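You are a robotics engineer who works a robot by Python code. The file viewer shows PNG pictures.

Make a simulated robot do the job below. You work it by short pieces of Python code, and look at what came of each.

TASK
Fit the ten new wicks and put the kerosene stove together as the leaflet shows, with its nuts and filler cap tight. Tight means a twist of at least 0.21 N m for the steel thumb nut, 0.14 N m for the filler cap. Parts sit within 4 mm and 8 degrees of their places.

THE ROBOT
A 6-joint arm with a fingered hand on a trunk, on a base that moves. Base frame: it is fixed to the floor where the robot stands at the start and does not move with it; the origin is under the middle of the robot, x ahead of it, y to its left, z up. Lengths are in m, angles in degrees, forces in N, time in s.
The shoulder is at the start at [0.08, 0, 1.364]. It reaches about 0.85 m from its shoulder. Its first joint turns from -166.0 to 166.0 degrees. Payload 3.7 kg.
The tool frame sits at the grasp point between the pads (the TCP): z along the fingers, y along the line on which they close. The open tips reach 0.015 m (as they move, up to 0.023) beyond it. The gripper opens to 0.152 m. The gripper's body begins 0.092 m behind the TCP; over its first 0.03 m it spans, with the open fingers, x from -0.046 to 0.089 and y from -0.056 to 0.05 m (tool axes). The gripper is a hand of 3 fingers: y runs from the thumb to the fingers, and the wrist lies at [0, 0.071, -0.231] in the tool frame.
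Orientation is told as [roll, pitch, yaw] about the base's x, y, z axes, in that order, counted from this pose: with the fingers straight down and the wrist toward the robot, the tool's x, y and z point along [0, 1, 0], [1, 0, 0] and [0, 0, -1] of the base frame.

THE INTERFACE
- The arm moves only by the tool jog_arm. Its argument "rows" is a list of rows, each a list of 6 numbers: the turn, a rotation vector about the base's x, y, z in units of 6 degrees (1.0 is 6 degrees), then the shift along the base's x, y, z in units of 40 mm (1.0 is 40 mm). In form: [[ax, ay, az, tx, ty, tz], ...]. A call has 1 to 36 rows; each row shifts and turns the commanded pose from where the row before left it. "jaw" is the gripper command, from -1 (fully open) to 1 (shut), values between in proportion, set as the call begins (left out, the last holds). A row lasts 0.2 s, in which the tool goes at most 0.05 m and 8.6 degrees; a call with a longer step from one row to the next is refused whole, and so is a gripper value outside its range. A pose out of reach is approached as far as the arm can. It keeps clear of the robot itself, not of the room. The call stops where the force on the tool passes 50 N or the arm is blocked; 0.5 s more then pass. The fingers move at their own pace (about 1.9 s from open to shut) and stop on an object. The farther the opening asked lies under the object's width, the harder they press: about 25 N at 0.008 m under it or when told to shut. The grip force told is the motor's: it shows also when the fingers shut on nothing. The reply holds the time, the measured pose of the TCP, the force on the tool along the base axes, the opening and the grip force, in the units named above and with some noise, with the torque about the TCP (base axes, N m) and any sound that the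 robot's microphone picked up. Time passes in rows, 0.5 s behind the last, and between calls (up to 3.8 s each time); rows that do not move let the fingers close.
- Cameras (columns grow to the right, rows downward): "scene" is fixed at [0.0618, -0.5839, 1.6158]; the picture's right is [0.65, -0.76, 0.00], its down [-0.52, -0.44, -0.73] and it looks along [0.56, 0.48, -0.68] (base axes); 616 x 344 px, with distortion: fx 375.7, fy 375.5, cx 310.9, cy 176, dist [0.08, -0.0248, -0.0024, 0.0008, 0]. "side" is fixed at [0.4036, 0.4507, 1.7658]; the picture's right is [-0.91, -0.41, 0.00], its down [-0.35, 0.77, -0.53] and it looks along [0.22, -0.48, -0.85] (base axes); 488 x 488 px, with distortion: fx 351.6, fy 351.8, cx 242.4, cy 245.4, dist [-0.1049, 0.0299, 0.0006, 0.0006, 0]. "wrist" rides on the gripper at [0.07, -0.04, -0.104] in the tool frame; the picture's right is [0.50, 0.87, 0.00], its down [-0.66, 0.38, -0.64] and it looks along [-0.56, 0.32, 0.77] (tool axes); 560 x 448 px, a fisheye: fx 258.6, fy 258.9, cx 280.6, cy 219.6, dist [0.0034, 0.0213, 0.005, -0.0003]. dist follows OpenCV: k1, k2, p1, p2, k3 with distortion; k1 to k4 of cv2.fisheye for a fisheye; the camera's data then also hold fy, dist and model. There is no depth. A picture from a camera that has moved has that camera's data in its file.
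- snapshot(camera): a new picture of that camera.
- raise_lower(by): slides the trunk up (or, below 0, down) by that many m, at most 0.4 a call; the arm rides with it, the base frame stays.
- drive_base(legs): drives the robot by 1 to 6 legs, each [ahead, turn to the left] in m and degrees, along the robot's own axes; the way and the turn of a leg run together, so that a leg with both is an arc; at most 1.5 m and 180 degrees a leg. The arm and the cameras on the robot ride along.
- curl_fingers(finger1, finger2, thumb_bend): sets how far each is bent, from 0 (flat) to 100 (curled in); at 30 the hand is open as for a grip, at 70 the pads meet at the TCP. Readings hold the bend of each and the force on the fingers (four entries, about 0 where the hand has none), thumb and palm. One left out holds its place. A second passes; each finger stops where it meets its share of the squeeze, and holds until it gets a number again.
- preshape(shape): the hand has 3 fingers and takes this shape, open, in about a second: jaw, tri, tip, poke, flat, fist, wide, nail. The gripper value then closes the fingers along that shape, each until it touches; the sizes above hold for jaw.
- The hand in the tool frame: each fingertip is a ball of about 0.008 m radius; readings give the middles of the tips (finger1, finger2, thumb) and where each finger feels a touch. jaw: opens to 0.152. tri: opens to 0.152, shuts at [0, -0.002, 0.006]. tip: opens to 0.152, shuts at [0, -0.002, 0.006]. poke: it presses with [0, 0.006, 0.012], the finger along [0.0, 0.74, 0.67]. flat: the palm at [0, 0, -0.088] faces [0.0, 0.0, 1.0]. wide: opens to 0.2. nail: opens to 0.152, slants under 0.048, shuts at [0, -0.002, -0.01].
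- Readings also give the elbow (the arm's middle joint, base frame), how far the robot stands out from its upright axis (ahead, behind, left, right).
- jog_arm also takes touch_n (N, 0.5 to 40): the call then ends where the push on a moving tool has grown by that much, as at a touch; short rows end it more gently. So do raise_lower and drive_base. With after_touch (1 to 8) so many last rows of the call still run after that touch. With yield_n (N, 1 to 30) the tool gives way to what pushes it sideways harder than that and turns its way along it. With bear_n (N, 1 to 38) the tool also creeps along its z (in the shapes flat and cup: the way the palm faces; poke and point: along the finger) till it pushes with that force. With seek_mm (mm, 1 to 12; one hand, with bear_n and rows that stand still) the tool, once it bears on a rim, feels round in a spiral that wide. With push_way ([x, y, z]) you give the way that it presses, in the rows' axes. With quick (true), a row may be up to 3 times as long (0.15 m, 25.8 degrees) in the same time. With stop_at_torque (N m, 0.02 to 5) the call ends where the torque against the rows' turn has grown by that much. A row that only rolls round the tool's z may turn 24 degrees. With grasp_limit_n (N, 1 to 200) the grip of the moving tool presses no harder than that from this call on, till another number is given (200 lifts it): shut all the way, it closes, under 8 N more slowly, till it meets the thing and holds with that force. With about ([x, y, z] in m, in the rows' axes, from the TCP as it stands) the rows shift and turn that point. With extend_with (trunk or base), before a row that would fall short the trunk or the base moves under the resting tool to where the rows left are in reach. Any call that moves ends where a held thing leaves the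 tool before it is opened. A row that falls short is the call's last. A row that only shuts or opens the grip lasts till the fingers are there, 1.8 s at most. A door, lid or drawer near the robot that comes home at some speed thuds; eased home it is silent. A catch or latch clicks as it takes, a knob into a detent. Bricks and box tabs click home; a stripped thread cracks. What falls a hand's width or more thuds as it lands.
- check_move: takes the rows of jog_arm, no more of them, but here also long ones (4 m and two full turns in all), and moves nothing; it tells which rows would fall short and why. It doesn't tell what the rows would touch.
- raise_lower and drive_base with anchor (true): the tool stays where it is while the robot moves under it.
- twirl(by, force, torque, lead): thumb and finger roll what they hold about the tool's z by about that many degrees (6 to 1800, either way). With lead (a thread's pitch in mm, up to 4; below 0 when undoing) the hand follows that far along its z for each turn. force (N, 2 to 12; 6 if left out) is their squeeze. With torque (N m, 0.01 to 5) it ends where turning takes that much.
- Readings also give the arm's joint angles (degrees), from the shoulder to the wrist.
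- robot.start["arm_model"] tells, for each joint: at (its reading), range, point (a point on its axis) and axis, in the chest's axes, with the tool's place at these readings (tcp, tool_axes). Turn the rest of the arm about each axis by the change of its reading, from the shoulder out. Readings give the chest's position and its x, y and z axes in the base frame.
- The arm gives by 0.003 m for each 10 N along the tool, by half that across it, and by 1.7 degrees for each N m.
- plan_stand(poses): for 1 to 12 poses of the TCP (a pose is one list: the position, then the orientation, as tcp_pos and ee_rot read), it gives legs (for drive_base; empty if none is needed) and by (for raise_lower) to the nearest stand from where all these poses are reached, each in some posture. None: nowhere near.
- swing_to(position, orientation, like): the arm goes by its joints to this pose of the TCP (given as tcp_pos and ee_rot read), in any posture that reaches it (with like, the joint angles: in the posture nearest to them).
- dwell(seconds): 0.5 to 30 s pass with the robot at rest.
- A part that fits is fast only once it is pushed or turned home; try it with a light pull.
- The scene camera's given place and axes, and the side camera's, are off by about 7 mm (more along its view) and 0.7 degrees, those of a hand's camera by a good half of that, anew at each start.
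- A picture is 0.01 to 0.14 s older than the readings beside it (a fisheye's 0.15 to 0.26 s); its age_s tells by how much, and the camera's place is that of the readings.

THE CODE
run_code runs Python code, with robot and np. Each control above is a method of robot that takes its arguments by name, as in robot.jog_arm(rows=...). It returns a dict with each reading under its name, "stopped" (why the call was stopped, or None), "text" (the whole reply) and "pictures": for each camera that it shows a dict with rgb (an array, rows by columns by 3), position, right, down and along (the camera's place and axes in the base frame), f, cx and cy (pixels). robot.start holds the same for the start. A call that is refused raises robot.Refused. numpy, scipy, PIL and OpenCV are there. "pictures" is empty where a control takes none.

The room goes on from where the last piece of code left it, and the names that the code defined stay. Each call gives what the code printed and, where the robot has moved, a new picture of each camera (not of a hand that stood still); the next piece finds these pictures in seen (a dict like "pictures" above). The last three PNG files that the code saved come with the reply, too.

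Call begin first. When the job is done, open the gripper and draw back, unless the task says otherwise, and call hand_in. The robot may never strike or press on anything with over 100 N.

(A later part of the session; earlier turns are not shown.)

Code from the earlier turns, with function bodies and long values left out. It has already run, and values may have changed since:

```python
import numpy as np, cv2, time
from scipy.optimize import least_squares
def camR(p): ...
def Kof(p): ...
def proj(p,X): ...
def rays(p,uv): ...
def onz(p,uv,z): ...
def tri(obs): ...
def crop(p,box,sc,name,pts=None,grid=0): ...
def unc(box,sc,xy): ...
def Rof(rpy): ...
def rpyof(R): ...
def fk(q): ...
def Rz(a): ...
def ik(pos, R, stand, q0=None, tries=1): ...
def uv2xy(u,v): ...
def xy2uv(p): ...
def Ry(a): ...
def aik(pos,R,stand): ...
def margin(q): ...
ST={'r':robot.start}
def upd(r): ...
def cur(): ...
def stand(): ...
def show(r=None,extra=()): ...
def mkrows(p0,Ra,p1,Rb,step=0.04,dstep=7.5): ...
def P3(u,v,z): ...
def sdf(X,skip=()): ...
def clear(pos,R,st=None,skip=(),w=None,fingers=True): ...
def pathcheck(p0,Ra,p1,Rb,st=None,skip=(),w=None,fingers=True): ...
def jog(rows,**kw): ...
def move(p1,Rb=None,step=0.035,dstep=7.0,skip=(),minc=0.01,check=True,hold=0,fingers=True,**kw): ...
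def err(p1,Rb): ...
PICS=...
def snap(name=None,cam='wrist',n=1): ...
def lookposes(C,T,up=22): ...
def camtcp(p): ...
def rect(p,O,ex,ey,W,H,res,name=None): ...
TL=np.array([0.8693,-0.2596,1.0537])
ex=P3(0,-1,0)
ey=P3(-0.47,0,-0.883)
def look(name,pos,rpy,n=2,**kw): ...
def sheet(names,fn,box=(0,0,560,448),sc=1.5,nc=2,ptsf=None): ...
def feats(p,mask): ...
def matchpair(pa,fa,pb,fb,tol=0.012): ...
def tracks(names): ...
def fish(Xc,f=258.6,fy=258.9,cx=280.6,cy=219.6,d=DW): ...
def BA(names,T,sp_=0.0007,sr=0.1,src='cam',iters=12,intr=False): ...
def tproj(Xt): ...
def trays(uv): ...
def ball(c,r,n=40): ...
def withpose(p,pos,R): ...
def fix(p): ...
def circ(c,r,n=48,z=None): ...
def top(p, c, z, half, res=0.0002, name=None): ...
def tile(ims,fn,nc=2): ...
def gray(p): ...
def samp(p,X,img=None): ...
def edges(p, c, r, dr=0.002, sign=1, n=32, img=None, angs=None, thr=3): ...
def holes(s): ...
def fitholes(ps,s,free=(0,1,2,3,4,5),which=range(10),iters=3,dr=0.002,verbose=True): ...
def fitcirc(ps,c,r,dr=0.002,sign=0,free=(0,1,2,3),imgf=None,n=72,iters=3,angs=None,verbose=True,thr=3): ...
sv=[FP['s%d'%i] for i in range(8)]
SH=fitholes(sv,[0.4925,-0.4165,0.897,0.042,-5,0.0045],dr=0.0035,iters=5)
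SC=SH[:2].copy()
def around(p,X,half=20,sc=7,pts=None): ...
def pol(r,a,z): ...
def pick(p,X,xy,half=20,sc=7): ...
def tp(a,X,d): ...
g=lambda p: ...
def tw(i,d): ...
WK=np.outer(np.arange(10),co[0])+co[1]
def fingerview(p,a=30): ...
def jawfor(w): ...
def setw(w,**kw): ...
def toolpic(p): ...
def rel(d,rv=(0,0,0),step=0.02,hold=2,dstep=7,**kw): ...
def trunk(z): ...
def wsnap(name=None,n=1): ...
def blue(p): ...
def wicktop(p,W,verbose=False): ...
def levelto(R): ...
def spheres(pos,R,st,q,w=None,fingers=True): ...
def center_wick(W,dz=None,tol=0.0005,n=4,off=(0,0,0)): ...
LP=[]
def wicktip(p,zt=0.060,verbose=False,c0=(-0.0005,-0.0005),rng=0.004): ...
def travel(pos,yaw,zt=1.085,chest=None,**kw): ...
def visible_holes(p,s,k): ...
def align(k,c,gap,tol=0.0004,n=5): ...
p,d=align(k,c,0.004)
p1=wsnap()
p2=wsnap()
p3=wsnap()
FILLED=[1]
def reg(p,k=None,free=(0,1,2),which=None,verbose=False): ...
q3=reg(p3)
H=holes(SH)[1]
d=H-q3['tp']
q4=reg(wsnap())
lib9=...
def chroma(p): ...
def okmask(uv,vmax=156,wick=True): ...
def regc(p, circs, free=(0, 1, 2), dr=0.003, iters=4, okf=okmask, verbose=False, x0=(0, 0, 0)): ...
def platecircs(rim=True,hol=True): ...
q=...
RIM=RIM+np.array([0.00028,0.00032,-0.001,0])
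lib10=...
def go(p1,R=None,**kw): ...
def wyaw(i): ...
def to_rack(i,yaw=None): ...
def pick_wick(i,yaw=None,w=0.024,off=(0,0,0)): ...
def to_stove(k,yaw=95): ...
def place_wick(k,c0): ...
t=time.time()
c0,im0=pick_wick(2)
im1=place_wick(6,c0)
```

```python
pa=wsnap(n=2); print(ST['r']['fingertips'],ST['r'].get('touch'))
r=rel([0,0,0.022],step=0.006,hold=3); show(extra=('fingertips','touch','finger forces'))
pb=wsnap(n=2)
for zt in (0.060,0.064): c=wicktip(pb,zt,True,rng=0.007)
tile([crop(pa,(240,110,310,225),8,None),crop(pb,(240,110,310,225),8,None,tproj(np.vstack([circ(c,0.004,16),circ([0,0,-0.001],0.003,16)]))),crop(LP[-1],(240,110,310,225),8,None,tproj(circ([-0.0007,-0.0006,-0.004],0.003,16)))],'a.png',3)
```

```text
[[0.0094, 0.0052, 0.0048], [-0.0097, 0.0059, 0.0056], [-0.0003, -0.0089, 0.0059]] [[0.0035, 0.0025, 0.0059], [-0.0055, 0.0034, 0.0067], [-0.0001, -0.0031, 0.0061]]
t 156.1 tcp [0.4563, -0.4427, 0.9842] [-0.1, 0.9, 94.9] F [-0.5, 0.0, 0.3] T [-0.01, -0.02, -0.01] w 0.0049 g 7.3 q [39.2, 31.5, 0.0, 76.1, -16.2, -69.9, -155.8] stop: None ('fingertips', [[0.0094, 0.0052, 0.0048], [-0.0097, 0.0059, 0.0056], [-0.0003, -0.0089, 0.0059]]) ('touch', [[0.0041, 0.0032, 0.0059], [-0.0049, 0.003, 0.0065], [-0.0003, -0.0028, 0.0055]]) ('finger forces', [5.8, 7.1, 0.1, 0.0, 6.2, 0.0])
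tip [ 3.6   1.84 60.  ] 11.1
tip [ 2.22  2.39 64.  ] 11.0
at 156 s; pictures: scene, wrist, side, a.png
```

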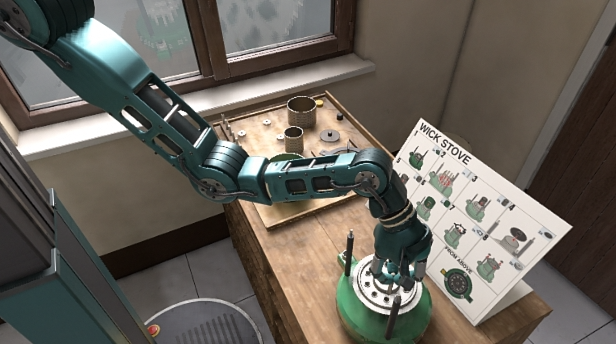

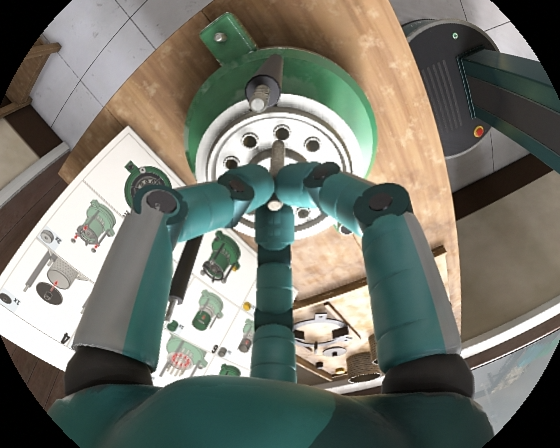

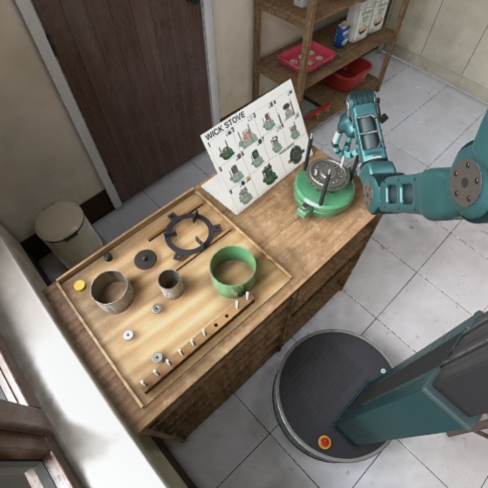

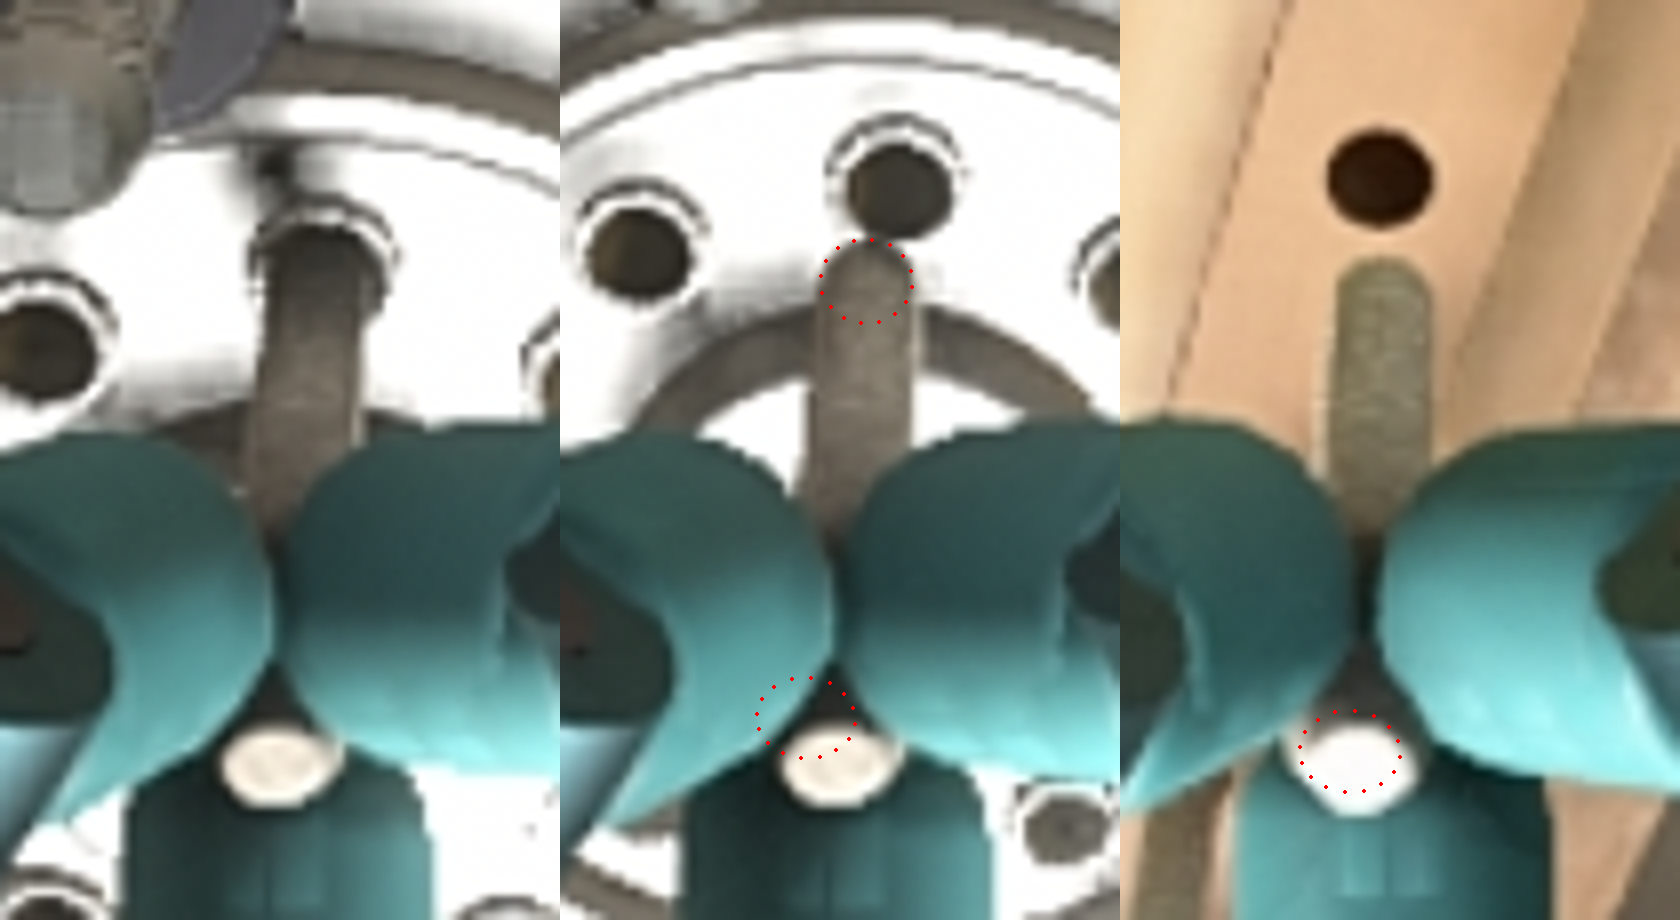

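```python
def here():
    p=wsnap(); q=regc(p,platecircs(),dr=0.004); return q
q=here(); last=q['tp']; lr=cur()[0]; lc=q['tp']+q['shift']
for d in ([0,0,0],[0,0,0],[1,0,0],[1,0,0],[-1,0,0],[-1,0,0],[0,1,0],[0,1,0],[0,-1,0],[0,-1,0],[0,0,1],[0,0,4],[0,0,-1],[0,0,-4],[0,0,-5],[0,0,-5],[0,0,10],[4,0,0],[-4,0,0],[0,0.3,0],[0,0.3,0]):
    rel(np.array(d)/1000,hold=3); q=here(); c_=q['tp']+q['shift']
    print(d,'true',((q['tp']-last)*1000).round(1),'read',((cur()[0]-lr)*1000).round(1),'cam',((c_-lc)*1000).round(1),ST['r']['ee_rot'],'read-true',((cur()[0]-q['tp'])*1000).round(1)); last=q['tp']; lr=cur()[0]; lc=c_
```

```text
[0, 0, 0] true [ 0.1 -0.1 -0.3] read [ 0.  -0.1 -0.2] cam [-0.  -0.2 -0.1] [-0.1, 0.9, 94.9] read-true [-0.8  1.8  1.7]
[0, 0, 0] true [-0.1  0.1 -0. ] read [0.  0.1 0. ] cam [-0.1  0.1 -0.1] [-0.1, 0.9, 94.9] read-true [-0.7  1.8  1.8]
[1, 0, 0] true [0.6 0.6 0. ] read [ 0.6 -0.7  0. ] cam [ 1.   0.7 -0.4] [-0.1, 0.9, 94.9] read-true [-0.7  0.5  1.7]
[1, 0, 0] true [ 1.   0.5 -1.3] read [ 0.4 -0.2 -1. ] cam [-0.3  1.2 -1.6] [-0.1, 0.9, 94.9] read-true [-1.3 -0.2  2.1]
[-1, 0, 0] true [-0.  -0.  -0.1] read [0.1 0.  0. ] cam [ 0.  -0.1  0. ] [-0.1, 0.9, 94.9] read-true [-1.2 -0.2  2.2]
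[-1, 0, 0] true [-0.1 -0.2  0.1] read [-0.8  0.4 -0.3] cam [-1.4 -0.7  1.9] [-0.1, 0.9, 94.9] read-true [-1.8  0.3  1.8]
[0, 1, 0] true [-0.8  0.6  0.8] read [-0.2  1.2  0.1] cam [ 1.9  1.3 -1. ] [-0.1, 0.9, 94.9] read-true [-1.2  0.9  1.1]
[0, 1, 0] true [-0.1 -0.  -0.1] read [ 0.   0.  -0.1] cam [-0.1  0.  -0. ] [-0.1, 0.9, 94.9] read-true [-1.1  0.9  1. ]
[0, -1, 0] true [-0.7 -0.8 -0.1] read [-1.8 -2.1 -0.6] cam [-1.3 -0.9 -0.7] [-0.1, 0.9, 94.9] read-true [-2.3 -0.3  0.5]
[0, -1, 0] true [0.1 0.  0. ] read [0.  0.1 0. ] cam [ 0.1  0.1 -0. ] [-0.1, 0.9, 94.9] read-true [-2.4 -0.2  0.5]
[0, 0, 1] true [-0.1 -0.   0.8] read [1.5 0.1 1. ] cam [-0.5  0.2  1.5] [-0.1, 0.9, 94.9] read-true [-0.8 -0.1  0.8]
[0, 0, 4] true [-0.6  0.8  3. ] read [-0.4  2.1  3.3] cam [-0.7  0.7  2.8] [-0.1, 0.9, 94.9] read-true [-0.6  1.2  1. ]
[0, 0, -1] true [-0.  -0.   0.1] read [0.  0.  0.1] cam [ 0.1 -0.  -0. ] [-0.1, 0.9, 94.9] read-true [-0.6  1.2  1.1]
[0, 0, -4] true [-0.7  0.3 -4.3] read [-1.3  0.5 -4.2] cam [ 0.6  0.2 -3.9] [-0.1, 0.9, 94.9] read-true [-1.1  1.4  1.2]
[0, 0, -5] true [-0.7 -1.1 -5.1] read [ 0.6 -1.5 -4.9] cam [-0.3 -0.8 -5.2] [-0.1, 0.9, 94.9] read-true [0.2 1.  1.4]
[0, 0, -5] true [ 0.8  0.6 -4. ] read [-0.4 -0.3 -4.4] cam [-0.3 -0.3 -4.5] [-0.1, 0.9, 94.9] read-true [-1.   0.1  1. ]
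[0, 0, 10] true [ 0.5 -0.5  8.4] read [ 0.9 -0.6  8.1] cam [0.6 0.4 8.5] [-0.1, 0.9, 94.9] read-true [-0.6  0.   0.7]
[4, 0, 0] true [ 3.   1.  -0.2] read [3.2 2.7 0.3] cam [2.8 0.1 0.8] [-0.1, 0.9, 94.9] read-true [-0.4  1.7  1.2]
[-4, 0, 0] true [-3.6 -0.4  0.9] read [-3.6 -1.3  1.5] cam [-3.  -0.4 -0.3] [-0.1, 0.9, 94.9] read-true [-0.4  0.9  1.8]
[0, 0.3, 0] true [-0.6  0.6 -0.4] read [-1.   0.2 -0.7] cam [-1.3  0.8  0.1] [-0.1, 0.9, 94.9] read-true [-0.9  0.5  1.5]
[0, 0.3, 0] true [ 1.2 -0.3  1.1] read [ 2.2 -0.8  0.3] cam [ 0.7 -1.   2.1] [-0.1, 0.9, 94.9] read-true [ 0.2 -0.   0.7]
at 178 s; pictures: scene, wrist, side
```

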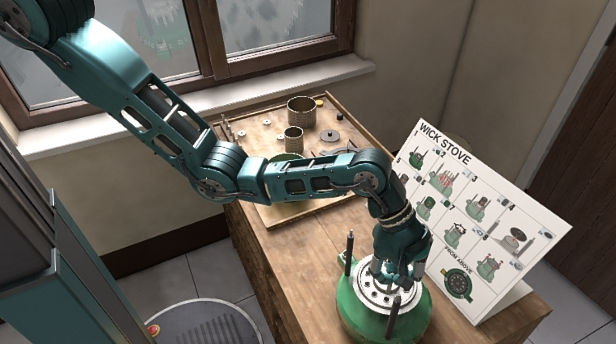

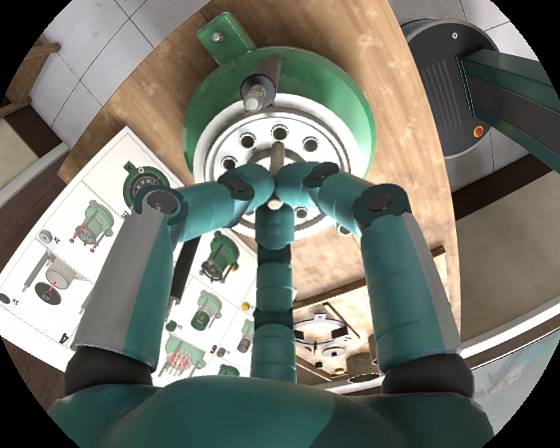

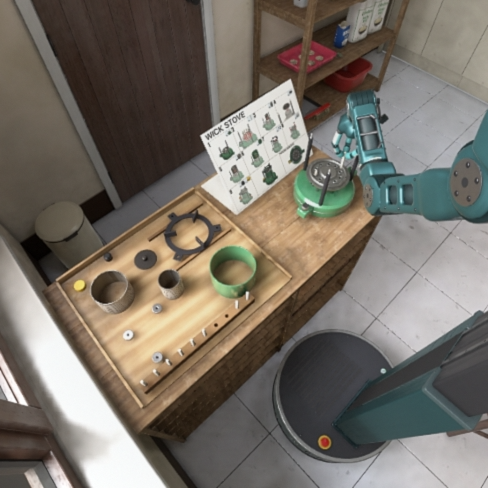

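```python
lib11=r'''
def here(dr=0.004):
    p=wsnap(); q=regc(p,platecircs(),dr=dr)
    if q['nedge']<40 or q['med']>0.5 or np.linalg.norm(q['shift'])>0.006: raise RuntimeError('registration')
    return q
BX=(240,110,310,215)
def feed(k,c,ims,depth=0.028):
    H=holes(SH)[k]; zt=c[2]
    def dd():
        q=here(); return q,H-(q['tp']+q['tR']@c)
    for attempt in range(4):
        for it in range(5):
            q,d=dd(); print('  d',(d*1000).round(1))
            if np.hypot(*d[:2])<0.0008 and -0.009<d[2]<-0.003: break
            rel([d[0],d[1],d[2]+0.006],hold=3)
        ims.append(crop(q,BX,4,None))
        r=rel([d[0]*.6,d[1]*.6,d[2]-0.008],step=0.003,touch_n=2.5,hold=2)
        q,d=dd(); print('  in: d',(d*1000).round(1),r['stopped'] and 'touch',r.get('mean force'))
        if d[2]>0.0045: break
        ims.append(crop(q,BX,4,None))
        rel([0,0,0.018+d[2]],step=0.008,hold=3); p=wsnap(); c=wicktip(p,zt,True,c0=c[:2]); ims.append(crop(p,BX,4,None,tproj(circ(c,0.004,16))))
    else: tile(ims,'a.png',6); raise RuntimeError('no entry')
    ims.append(crop(q,BX,4,None))
    for it in range(3):
        # bring the fingers over the tube while going down
        g=H-(q['tp']+q['tR']@np.array([GC[0],GC[1],0.006])); dxy=np.clip((d[:2]+g[:2])/2,-0.002,0.002)
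        dz=max(d[2]-depth,0.9275-q['tp'][2])
        if dz>-0.003: break
        r=rel([dxy[0],dxy[1],max(dz,-0.012)],step=0.004,touch_n=3.5,hold=2); q,d=dd(); print('  on: d',(d*1000).round(1),r['stopped'] and 'touch',r.get('mean force'))
    if d[2]<0.015: tile(ims,'a.png',6); raise RuntimeError('not deep')
    setw(0.018); FILLED.append(k)
    rel([0,0,0.035],step=0.012,hold=2); q=here()
    ims.append(crop(q,BX,4,None,proj(q,[H+[0,0,z] for z in (0,0.0145)])))
    return ims
'''
open('lib11.py','w').write(lib11); exec(lib11)
GC=np.array([-0.0008,0.002])
p=wsnap(); c=wicktip(p,0.0645,True,rng=0.007); ax=c-np.array([-0.0012,0.0023,-0.001]); ax/=np.linalg.norm(ax)
w=cur()[1]@ax; rv=np.degrees(np.cross(w,[0,0,-1.])); print(rv)
r=rel([0,0,0],rv,hold=3,about=list(map(float,cur()[1]@c))); show()
ims=feed(6,c,[]); tile(ims,'a.png',6)
```

```text
tip [ 1.09  2.7  64.5 ] 12.1
[ 0.7063 -1.8509  0.    ]
t 179.2 tcp [0.4535, -0.4437, 0.9842] [-2.0, 0.1, 95.0] F [-0.1, -0.7, -0.2] T [0.0, -0.01, -0.03] w 0.0037 g 6.7 q [40.6, 31.3, 0.0, 76.7, -13.5, -70.1, -156.6] stop: None
  d [ -2.1   0.9 -22.1]
  d [ 0.6 -0.  -6. ]
  in: d [-0.  -0.3  7.9] None [0.37, 0.18, -0.18]
  on: d [ 0.6 -0.1 21.8] None [0.12, 0.42, -0.13]
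Traceback (most recent call last):
  File "code39", line 42, in <module>
    ims=feed(6,c,[]); tile(ims,'a.png',6)
RuntimeError: registration
at 185 s; pictures: scene, wrist, side
```

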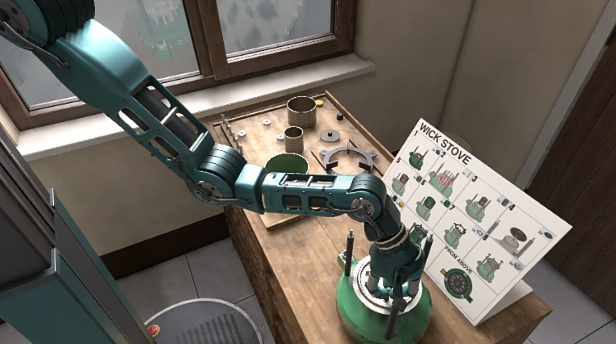

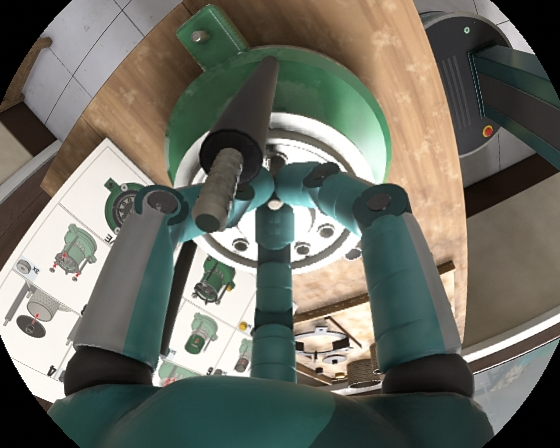

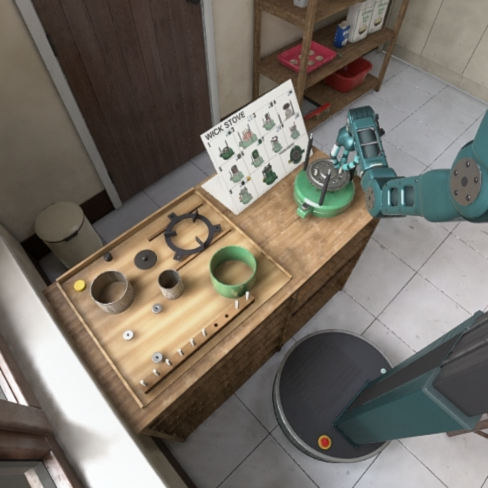

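```python
show(extra=('mean force',))
setw(0.018); FILLED.append(6); rel([0,0,0.04],step=0.012,hold=2); q=here(); H=holes(SH)[6]
crop(q,(200,90,350,225),6,'a.png',proj(q,[H+[0,0,z] for z in (0,0.0145)]))
lib12=r'''
def feed(k,c,ims,depth=0.028):
    H=holes(SH)[k]; zt=c[2]
    def dd():
        q=here(); return q,H-(q['tp']+q['tR']@c)
    for attempt in range(4):
        for it in range(6):
            q,d=dd(); print('  d',(d*1000).round(1))
            if np.hypot(*d[:2])<0.0008 and -0.010<d[2]<-0.0035: break
            rel([d[0],d[1],d[2]+0.0065],hold=3)
        ims.append(crop(q,BX,4,None))
        r=rel([d[0]*.6,d[1]*.6,d[2]-0.009],step=0.003,touch_n=2.5,hold=2)
        q,d=dd(); print('  in: d',(d*1000).round(1),r['stopped'] and 'touch',r.get('mean force'))
        if d[2]>0.0055: break
        ims.append(crop(q,BX,4,None))
        rel([0,0,0.018+d[2]],step=0.008,hold=3); p=wsnap(); c=wicktip(p,zt,True,c0=c[:2]); ims.append(crop(p,BX,4,None,tproj(circ(c,0.004,16))))
    else: tile(ims,'a.png',6); raise RuntimeError('no entry')
    ims.append(crop(q,BX,4,None))
    gc=np.mean(ST['r']['fingertips'],axis=0); g=H-(q['tp']+q['tR']@gc); dxy=np.clip((d[:2]+g[:2])/2,-0.002,0.002)
    dz=max(d[2]-depth,0.929-q['tp'][2]); z0=cur()[0][2]
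    r=rel([dxy[0],dxy[1],dz],step=0.004,touch_n=3.5,hold=2); dep=d[2]+z0-cur()[0][2]; print('  depth',round(dep*1000,1),r['stopped'] and 'touch',r.get('mean force'))
    if dep<0.016: tile(ims,'a.png',6); raise RuntimeError('not deep')
    setw(0.018); FILLED.append(k)
    rel([0,0,0.04],step=0.012,hold=2); q=here()
    ims.append(crop(q,BX,4,None,proj(q,[H+[0,0,z] for z in (0,0.0145)])))
    return ims
def pick_wick(i,yaw=None,w=0.024,off=(0,0,0),arrive=True):
    if arrive: setw(w); to_rack(i,yaw)
    W=WK[i]; zg=0.8555
    for it in range(4):
        p=wsnap(); z=(p['tp'][2]+cur()[0][2]-0.0005)/2; p=withpose(p,np.r_[p['tp'][:2],z],p['tR'])
        c,s=wicktop(p,W); d=c+off-p['tp']; e=err(cur()[0],Rof([0,0,ST['r']['ee_rot'][2]]))[1]
        print('  wick off',(d*1000).round(1),'score',round(float(s)),'tilt',e.round(1))
        if s<35: raise RuntimeError('wick not seen')
        if np.hypot(*d[:2])<0.0013 and np.linalg.norm(e)<0.5 and it>0: break
        rel([d[0],d[1],d[2]+0.018],e if np.linalg.norm(e)>0.35 else (0,0,0),hold=3)
    r=rel([d[0]*.7,d[1]*.7,zg-z],step=0.008,touch_n=3.5,hold=3)
    if r['stopped']: show(); raise RuntimeError('touch while coming down')
    p=wsnap(); z=(p['tp'][2]+cur()[0][2]-0.0005)/2
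    if z>zg+0.0018: rel([0,0,zg-z-0.0005],touch_n=3.5,hold=3)
    jog([[0]*6],jaw=1,grasp_limit_n=7); r=upd(robot.dwell(seconds=0.5)); pg=wsnap(); z=(pg['tp'][2]+cur()[0][2]-0.0005)/2
    zt=z-0.7950
    print('  grip',r['gripper_width'],r['finger forces'],r['mean force'],r['tcp_pos'],'zt',round(zt,4))
    if not 0.0025<r['gripper_width']<0.0095: raise RuntimeError('bad grip')
    r=rel([0,0,0.036],step=0.006,touch_n=5,hold=0)
    if r['stopped']: show(); raise RuntimeError('stuck in rack')
    r=rel([0,0,0.04],step=0.02,hold=2); p=wsnap(); c=wicktip(p,zt); print('  tip',(c*1000).round(1))
    return c,[crop(pg,BX,4,None),crop(p,BX,4,None,tproj(circ(c,0.004,16)))]
def place_wick(k,c0):
    H=holes(SH)[k]; ims=[]; cs=[c0]
    for it in range(2):
        q=here(); c=wicktip(q,c0[2]); cs.append(c); ims.append(crop(q,BX,4,None,tproj(circ(c,0.004,16))))
        c=np.median(cs,axis=0); d=H-(q['tp']+q['tR']@c); e=err(cur()[0],Rof([0,0,ST['r']['ee_rot'][2]]))[1]
        print('  d',(d*1000).round(1),'n',q['nedge'],'tip',(cs[-1][:2]*1000).round(1),'tilt',e.round(1))
        rel([d[0],d[1],d[2]+(0.02 if it==0 else 0.0065)],e if (it==0 and np.linalg.norm(e)>0.5) else (0,0,0),hold=3)
    return feed(k,c,ims)
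def dowick(i,k,fn='a.png',**kw):
    print('wick',i,'-> tube',k)
    c0,im0=pick_wick(i,**kw); to_stove(k); im1=place_wick(k,c0); tile(im0+im1,fn,7)
'''
open('lib12.py','w').write(lib12); exec(lib12)
t=time.time(); dowick(4,5,'b.png'); print(time.time()-t)
```

```text
t 185.4 tcp [0.4528, -0.4428, 0.9342] [-2.0, 0.1, 95.0] F [-0.6, -0.1, 0.2] T [0.0, 0.02, -0.01] w 0.0037 g 6.8 q [40.5, 30.0, 0.0, 68.1, -14.7, -60.5, -153.9] stop: None ('mean force', [-0.33, -0.18, 0.02])
wick 4 -> tube 5
  wick off [  1.1  -1.7 -30.5] score 114 tilt [-0.1 -0.3 -0. ]
  wick off [ -1.1   1.9 -19.9] score 130 tilt [-0.1 -0.3 -0. ]
  wick off [  0.1  -0.6 -18.7] score 124 tilt [-0.1 -0.3 -0. ]
  grip 0.0028 [4.4, 5.0, 0.1, 0.0, 5.0, 0.0] [0.46, 0.28, -0.17] [0.6295, 0.2215, 0.8566] zt 0.0602
  tip [ 0.3 -0.7 60.2]
  d [  0.3   1.7 -29.2] n 162 tip [0.9 1.9] tilt [-0.   0.2 -0. ]
  d [ -0.5  -2.1 -19.3] n 141 tip [0.7 1.8] tilt [-0.   0.2 -0. ]
  d [-0.4  0.1 -7.9]
  in: d [-0.4  1.   8.4] None [0.08, -0.04, 0.02]
  depth 27.5 None [0.44, -0.16, 0.2]
54.553247928619385
at 221 s; pictures: scene, wrist, side, a.png, b.png
```

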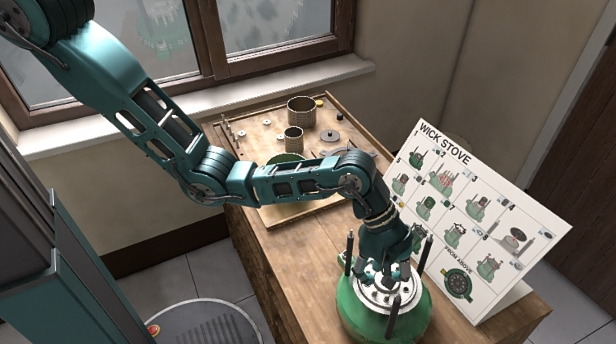

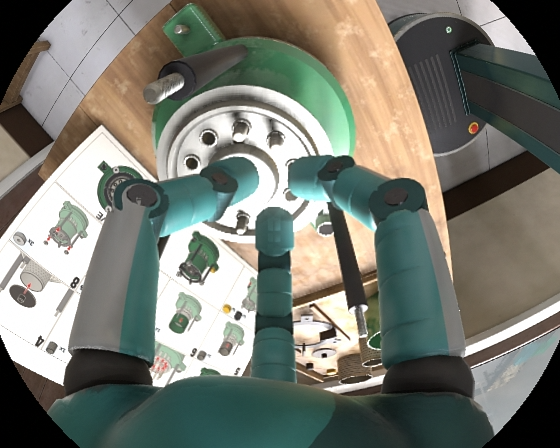

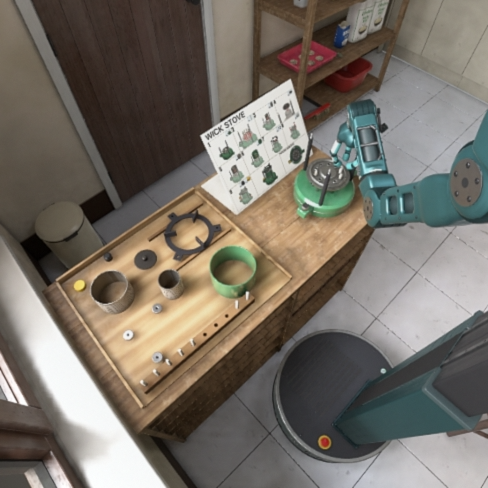

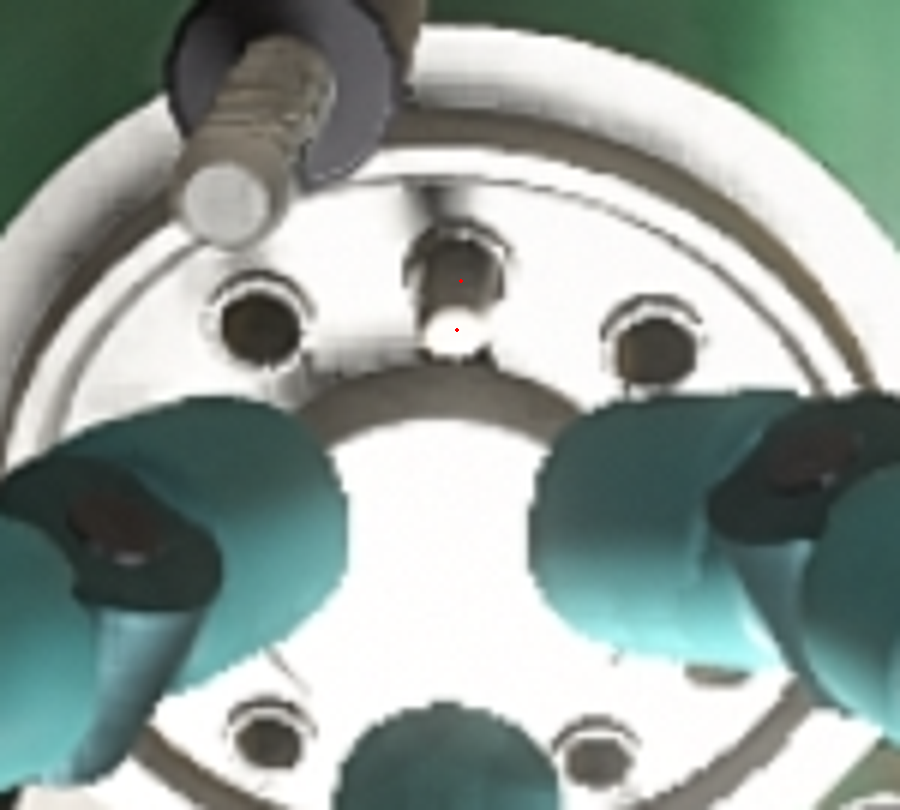

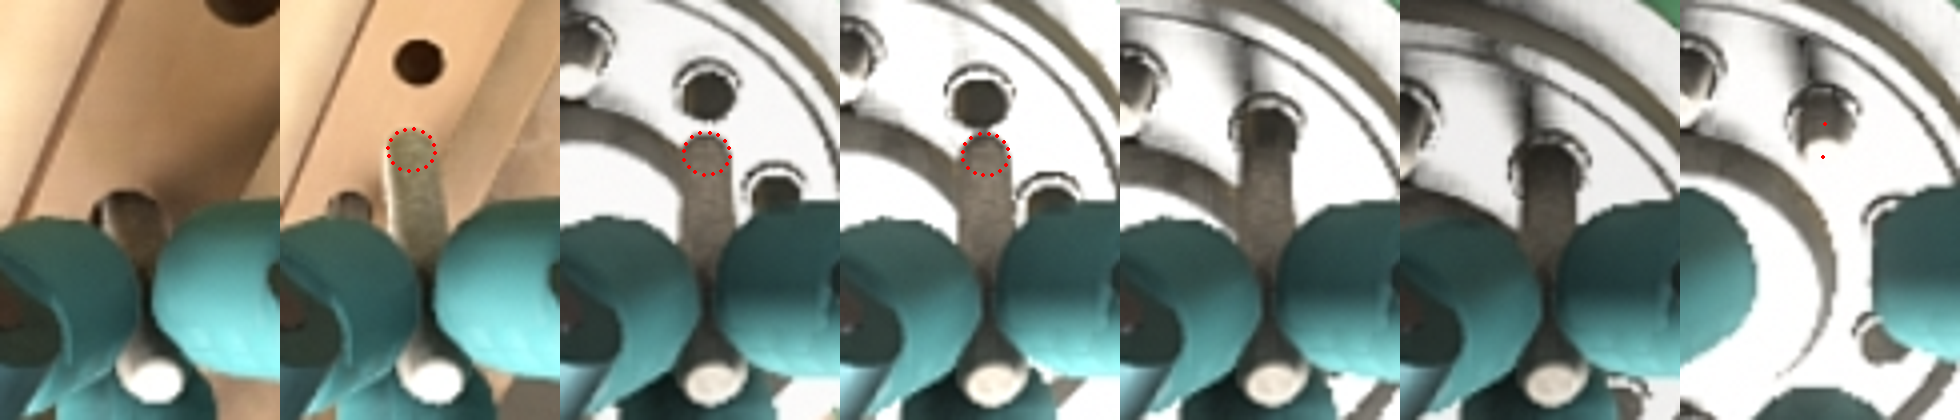

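```python
def place_wick(k,c0):
    H=holes(SH)[k]; ims=[]; cs=[]
    for it in range(2):
        q=here(); c=wicktip(q,c0[2],c0=c0[:2]/2,rng=0.005); cs.append(c); ims.append(crop(q,BX,4,None,tproj(circ(c,0.004,16))))
        c=np.median(cs+[c0] if (it==1 and np.linalg.norm(cs[0]-cs[1])>0.001) else cs,axis=0); d=H-(q['tp']+q['tR']@c); e=err(cur()[0],Rof([0,0,ST['r']['ee_rot'][2]]))[1]
        print('  d',(d*1000).round(1),'n',q['nedge'],'tip',(cs[-1][:2]*1000).round(1),'tilt',e.round(1))
        rel([d[0],d[1],d[2]+(0.022 if it==0 else 0.0065)],e if (it==0 and np.linalg.norm(e)>0.5) else (0,0,0),hold=3)
    return feed(k,c,ims)
dowick(5,7,'a.png'); dowick(6,4,'b.png'); dowick(7,8,'c.png')
```

```text
wick 5 -> tube 7
  wick off [ -1.4  -0.2 -34. ] score 130 tilt [ 0.1 -0.  -0. ]
  wick off [ -0.3  -1.2 -16.7] score 128 tilt [ 0.1 -0.   0. ]
  grip 0.0046 [4.3, 4.8, 0.0, 0.1, 4.4, 0.0] [0.26, -0.07, -0.05] [0.6446, 0.2562, 0.8561] zt 0.0604
  tip [ 0.9  2.  60.4]
  d [  4.3  -1.9 -23.8] n 100 tip [4.5 2.3] tilt [ 0.1  0.1 -0. ]
  d [ -0.1  -0.6 -20.1] n 103 tip [4.5 2.6] tilt [ 0.1  0.1 -0. ]
  d [-0.7  0.6 -7.5]
  d [ 0.4 -0.5 -6.2]
  in: d [ 1.4 -0.4  8.5] None [-0.11, -0.37, -0.08]
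  depth 25.1 None [-0.24, -0.18, 0.07]
wick 6 -> tube 4
  wick off [  1.2   2.4 -32.4] score 130 tilt [0. 0. 0.]
  wick off [ -0.5  -0.2 -17.7] score 131 tilt [0. 0. 0.]
  grip 0.0072 [5.9, 5.9, 0.1, 0.0, 5.3, 0.0] [0.25, -0.14, 0.41] [0.662, 0.2944, 0.8539] zt 0.0584
  tip [ 1.5  2.1 58.4]
  d [  2.3  -3.5 -30.1] n 166 tip [1.7 1.6] tilt [-0.   0.3  0. ]
  d [ -1.   -0.9 -21.5] n 147 tip [2.7 1. ] tilt [-0.   0.3  0. ]
  d [ 0.5 -0.5 -7.3]
  in: d [-0.1  1.1  7.9] None [-0.26, -0.18, 0.16]
  depth 25.8 None [0.0, 0.05, 0.07]
wick 7 -> tube 8
  wick off [ -2.7   2.6 -30.2] score 130 tilt [-0.2 -0.2  0. ]
  wick off [ -0.4  -1.  -16.9] score 125 tilt [-0.2 -0.2  0. ]
  grip 0.0059 [5.7, 5.8, 0.1, 0.1, 5.3, 0.0] [-0.11, 0.21, 0.1] [0.6778, 0.3307, 0.8577] zt 0.0614
  tip [ 1.8  2.6 61.4]
  d [  0.8  -1.2 -25.2] n 115 tip [0.6 0.9] tilt [0.2 0.  0. ]
  d [ -0.2   0.4 -22.2] n 111 tip [0.6 0.7] tilt [ 0.3  0.  -0. ]
  d [-0.4 -0.5 -6.2]
  in: d [ 0.1 -0.4  7.8] None [-0.17, 0.14, 0.27]
  depth 28.5 None [0.61, -0.39, 0.33]
at 326 s; pictures: scene, wrist, side, a.png, b.png, c.png
```

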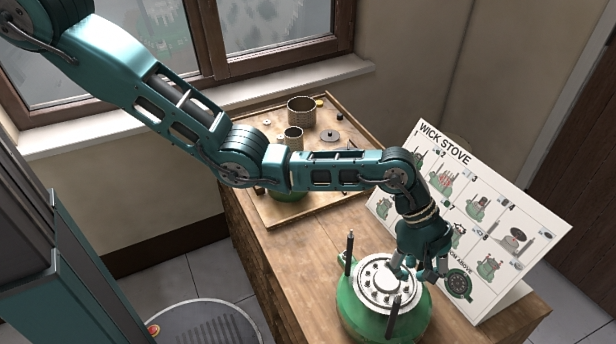

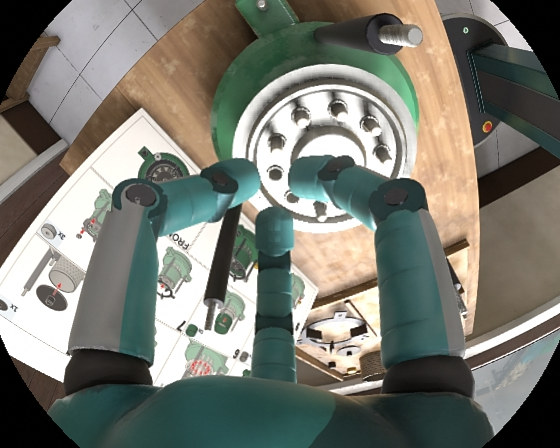

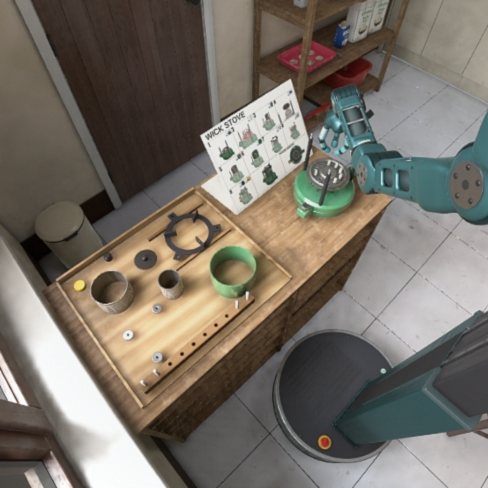

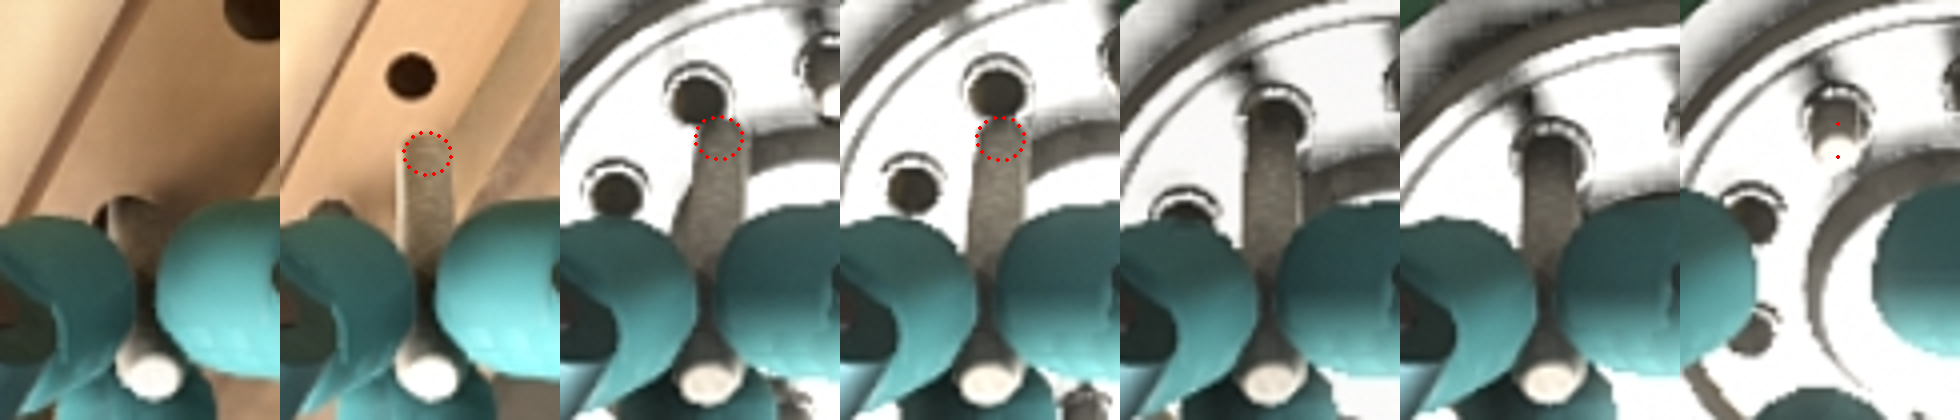

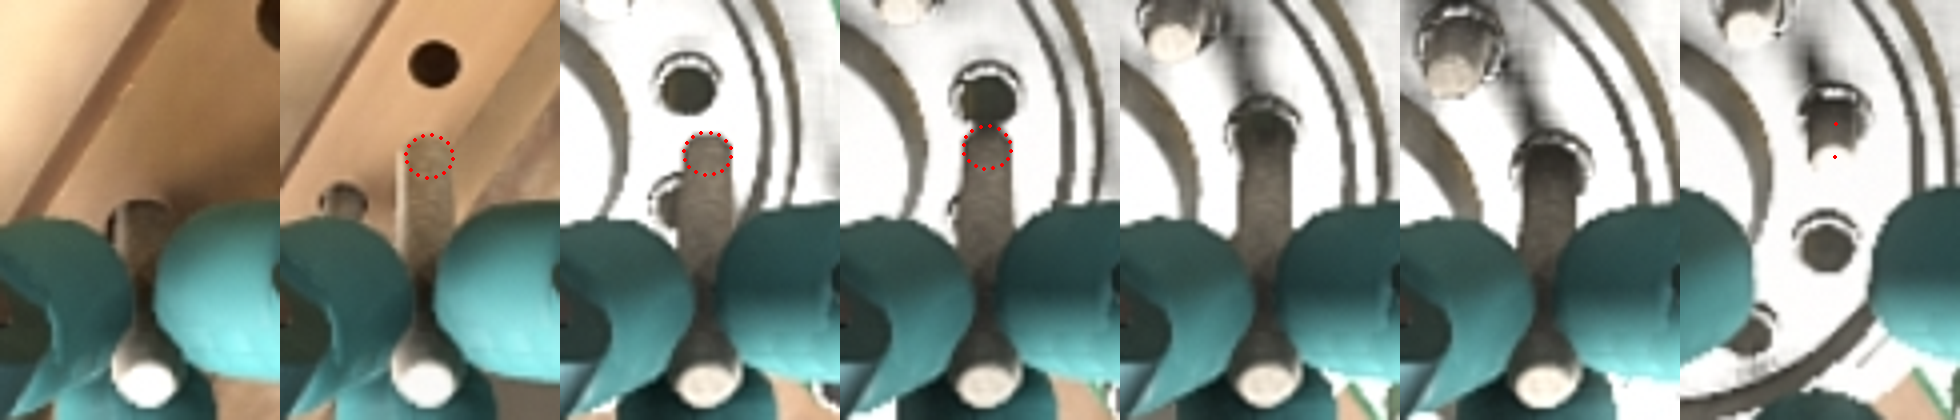

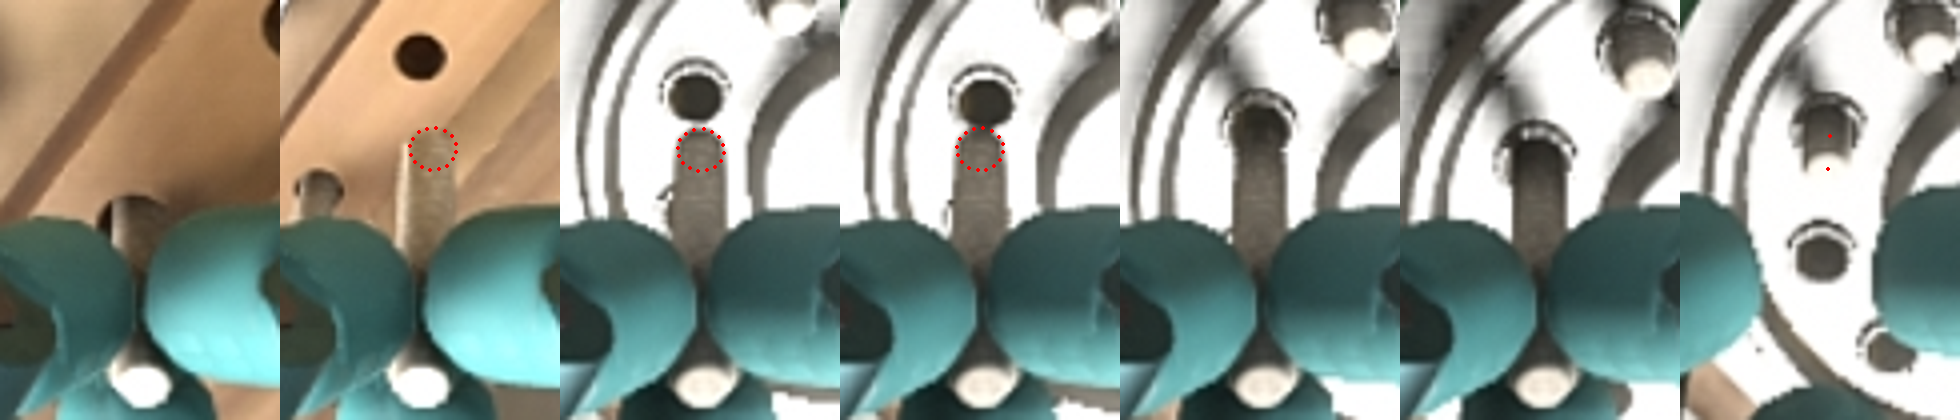

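```python
dowick(8,3,'a.png'); dowick(9,9,'b.png')
for i in (1,0):
    print(i,[(y,round(m),round(c*1000),k) for y in range(95,175,5) for m,c,k,q in [clear(WK[i]-[0,0,0.003],Rof([0,0,y]),skip=('rack',),w=0.018)]])
```

```text
wick 8 -> tube 3
  wick off [  1.   -0.5 -31.3] score 126 tilt [ 0.1 -0.2 -0. ]
  wick off [  0.5   1.3 -18.6] score 124 tilt [-0.  -0.2 -0. ]
  wick off [ -0.1  -0.1 -18.3] score 126 tilt [-0.  -0.2 -0. ]
  grip 0.0059 [6.7, 6.4, 0.1, 0.0, 5.8, 0.0] [-0.21, -0.04, -0.27] [0.6948, 0.3666, 0.8551] zt 0.0601
  tip [-0.9  0.6 60.1]
  d [ -4.5  -0.7 -24. ] n 219 tip [0.9 0.3] tilt [0.3 0.  0. ]
  d [  1.3   0.2 -21.9] n 175 tip [0.9 0.4] tilt [0.3 0.  0. ]
  d [ 0.1 -0.2 -6.9]
  in: d [1.3 1.6 8.5] None [0.23, -0.03, -0.32]
  depth 25.6 None [-0.23, -0.2, 0.22]
wick 9 -> tube 9
  wick off [  0.7   0.2 -32.4] score 151 tilt [ 0.2 -0.  -0. ]
  wick off [  0.8   0.2 -17. ] score 159 tilt [ 0.2 -0.  -0. ]
  grip 0.0064 [6.3, 6.2, 0.0, 0.0, 5.8, 0.0] [0.01, -0.13, 0.29] [0.7089, 0.4041, 0.856] zt 0.0601
  tip [-1.1  0.6 60.1]
  d [ -3.5   1.1 -28.2] n 163 tip [-0.8 -1.1] tilt [ 0.1  0.1 -0. ]
  d [  0.4  -0.8 -22.1] n 127 tip [-0.9  0.2] tilt [ 0.1  0.1 -0. ]
  d [-0.5 -1.  -6.6]
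  d [-0.4  0.5 -7.5]
  in: d [ 0.9  1.1 10.3] None [-0.05, -0.29, 0.06]
  depth 25.5 None [-0.02, -0.26, 0.15]
1 [(95, 13, 1, 'green:27'), (100, 16, 1, 'green:27'), (105, 19, 0, 'green:27'), (110, 22, 0, 'green:27'), (115, 24, 0, 'green:27'), (120, 27, 0, 'green:27'), (125, 30, 0, 'green:27'), (130, 33, 0, 'green:27'), (135, 37, 0, 'green:27'), (140, 40, 0, 'green:27'), (145, 43, 1, 'green:27'), (150, 46, 2, 'green:27'), (155, 41, 4, 'green:27'), (160, 35, 6, 'green:27'), (165, 29, 8, 'green:27'), (170, 23, 11, 'green:27')]
0 [(95, 15, -4, 'green:26'), (100, 18, -7, 'green:26'), (105, 20, -8, 'green:26'), (110, 23, -10, 'green:26'), (115, 26, -12, 'green:26'), (120, 30, -13, 'green:26'), (125, 33, -14, 'green:26'), (130, 36, -15, 'green:26'), (135, 39, -16, 'green:26'), (140, 42, -16, 'green:26'), (145, 45, -16, 'green:26'), (150, 41, -16, 'green:26'), (155, 35, -15, 'green:26'), (160, 29, -14, 'green:26'), (165, 22, -13, 'green:26'), (170, 15, -12, 'green:26')]
at 405 s; pictures: scene, wrist, side, a.png, b.png
```

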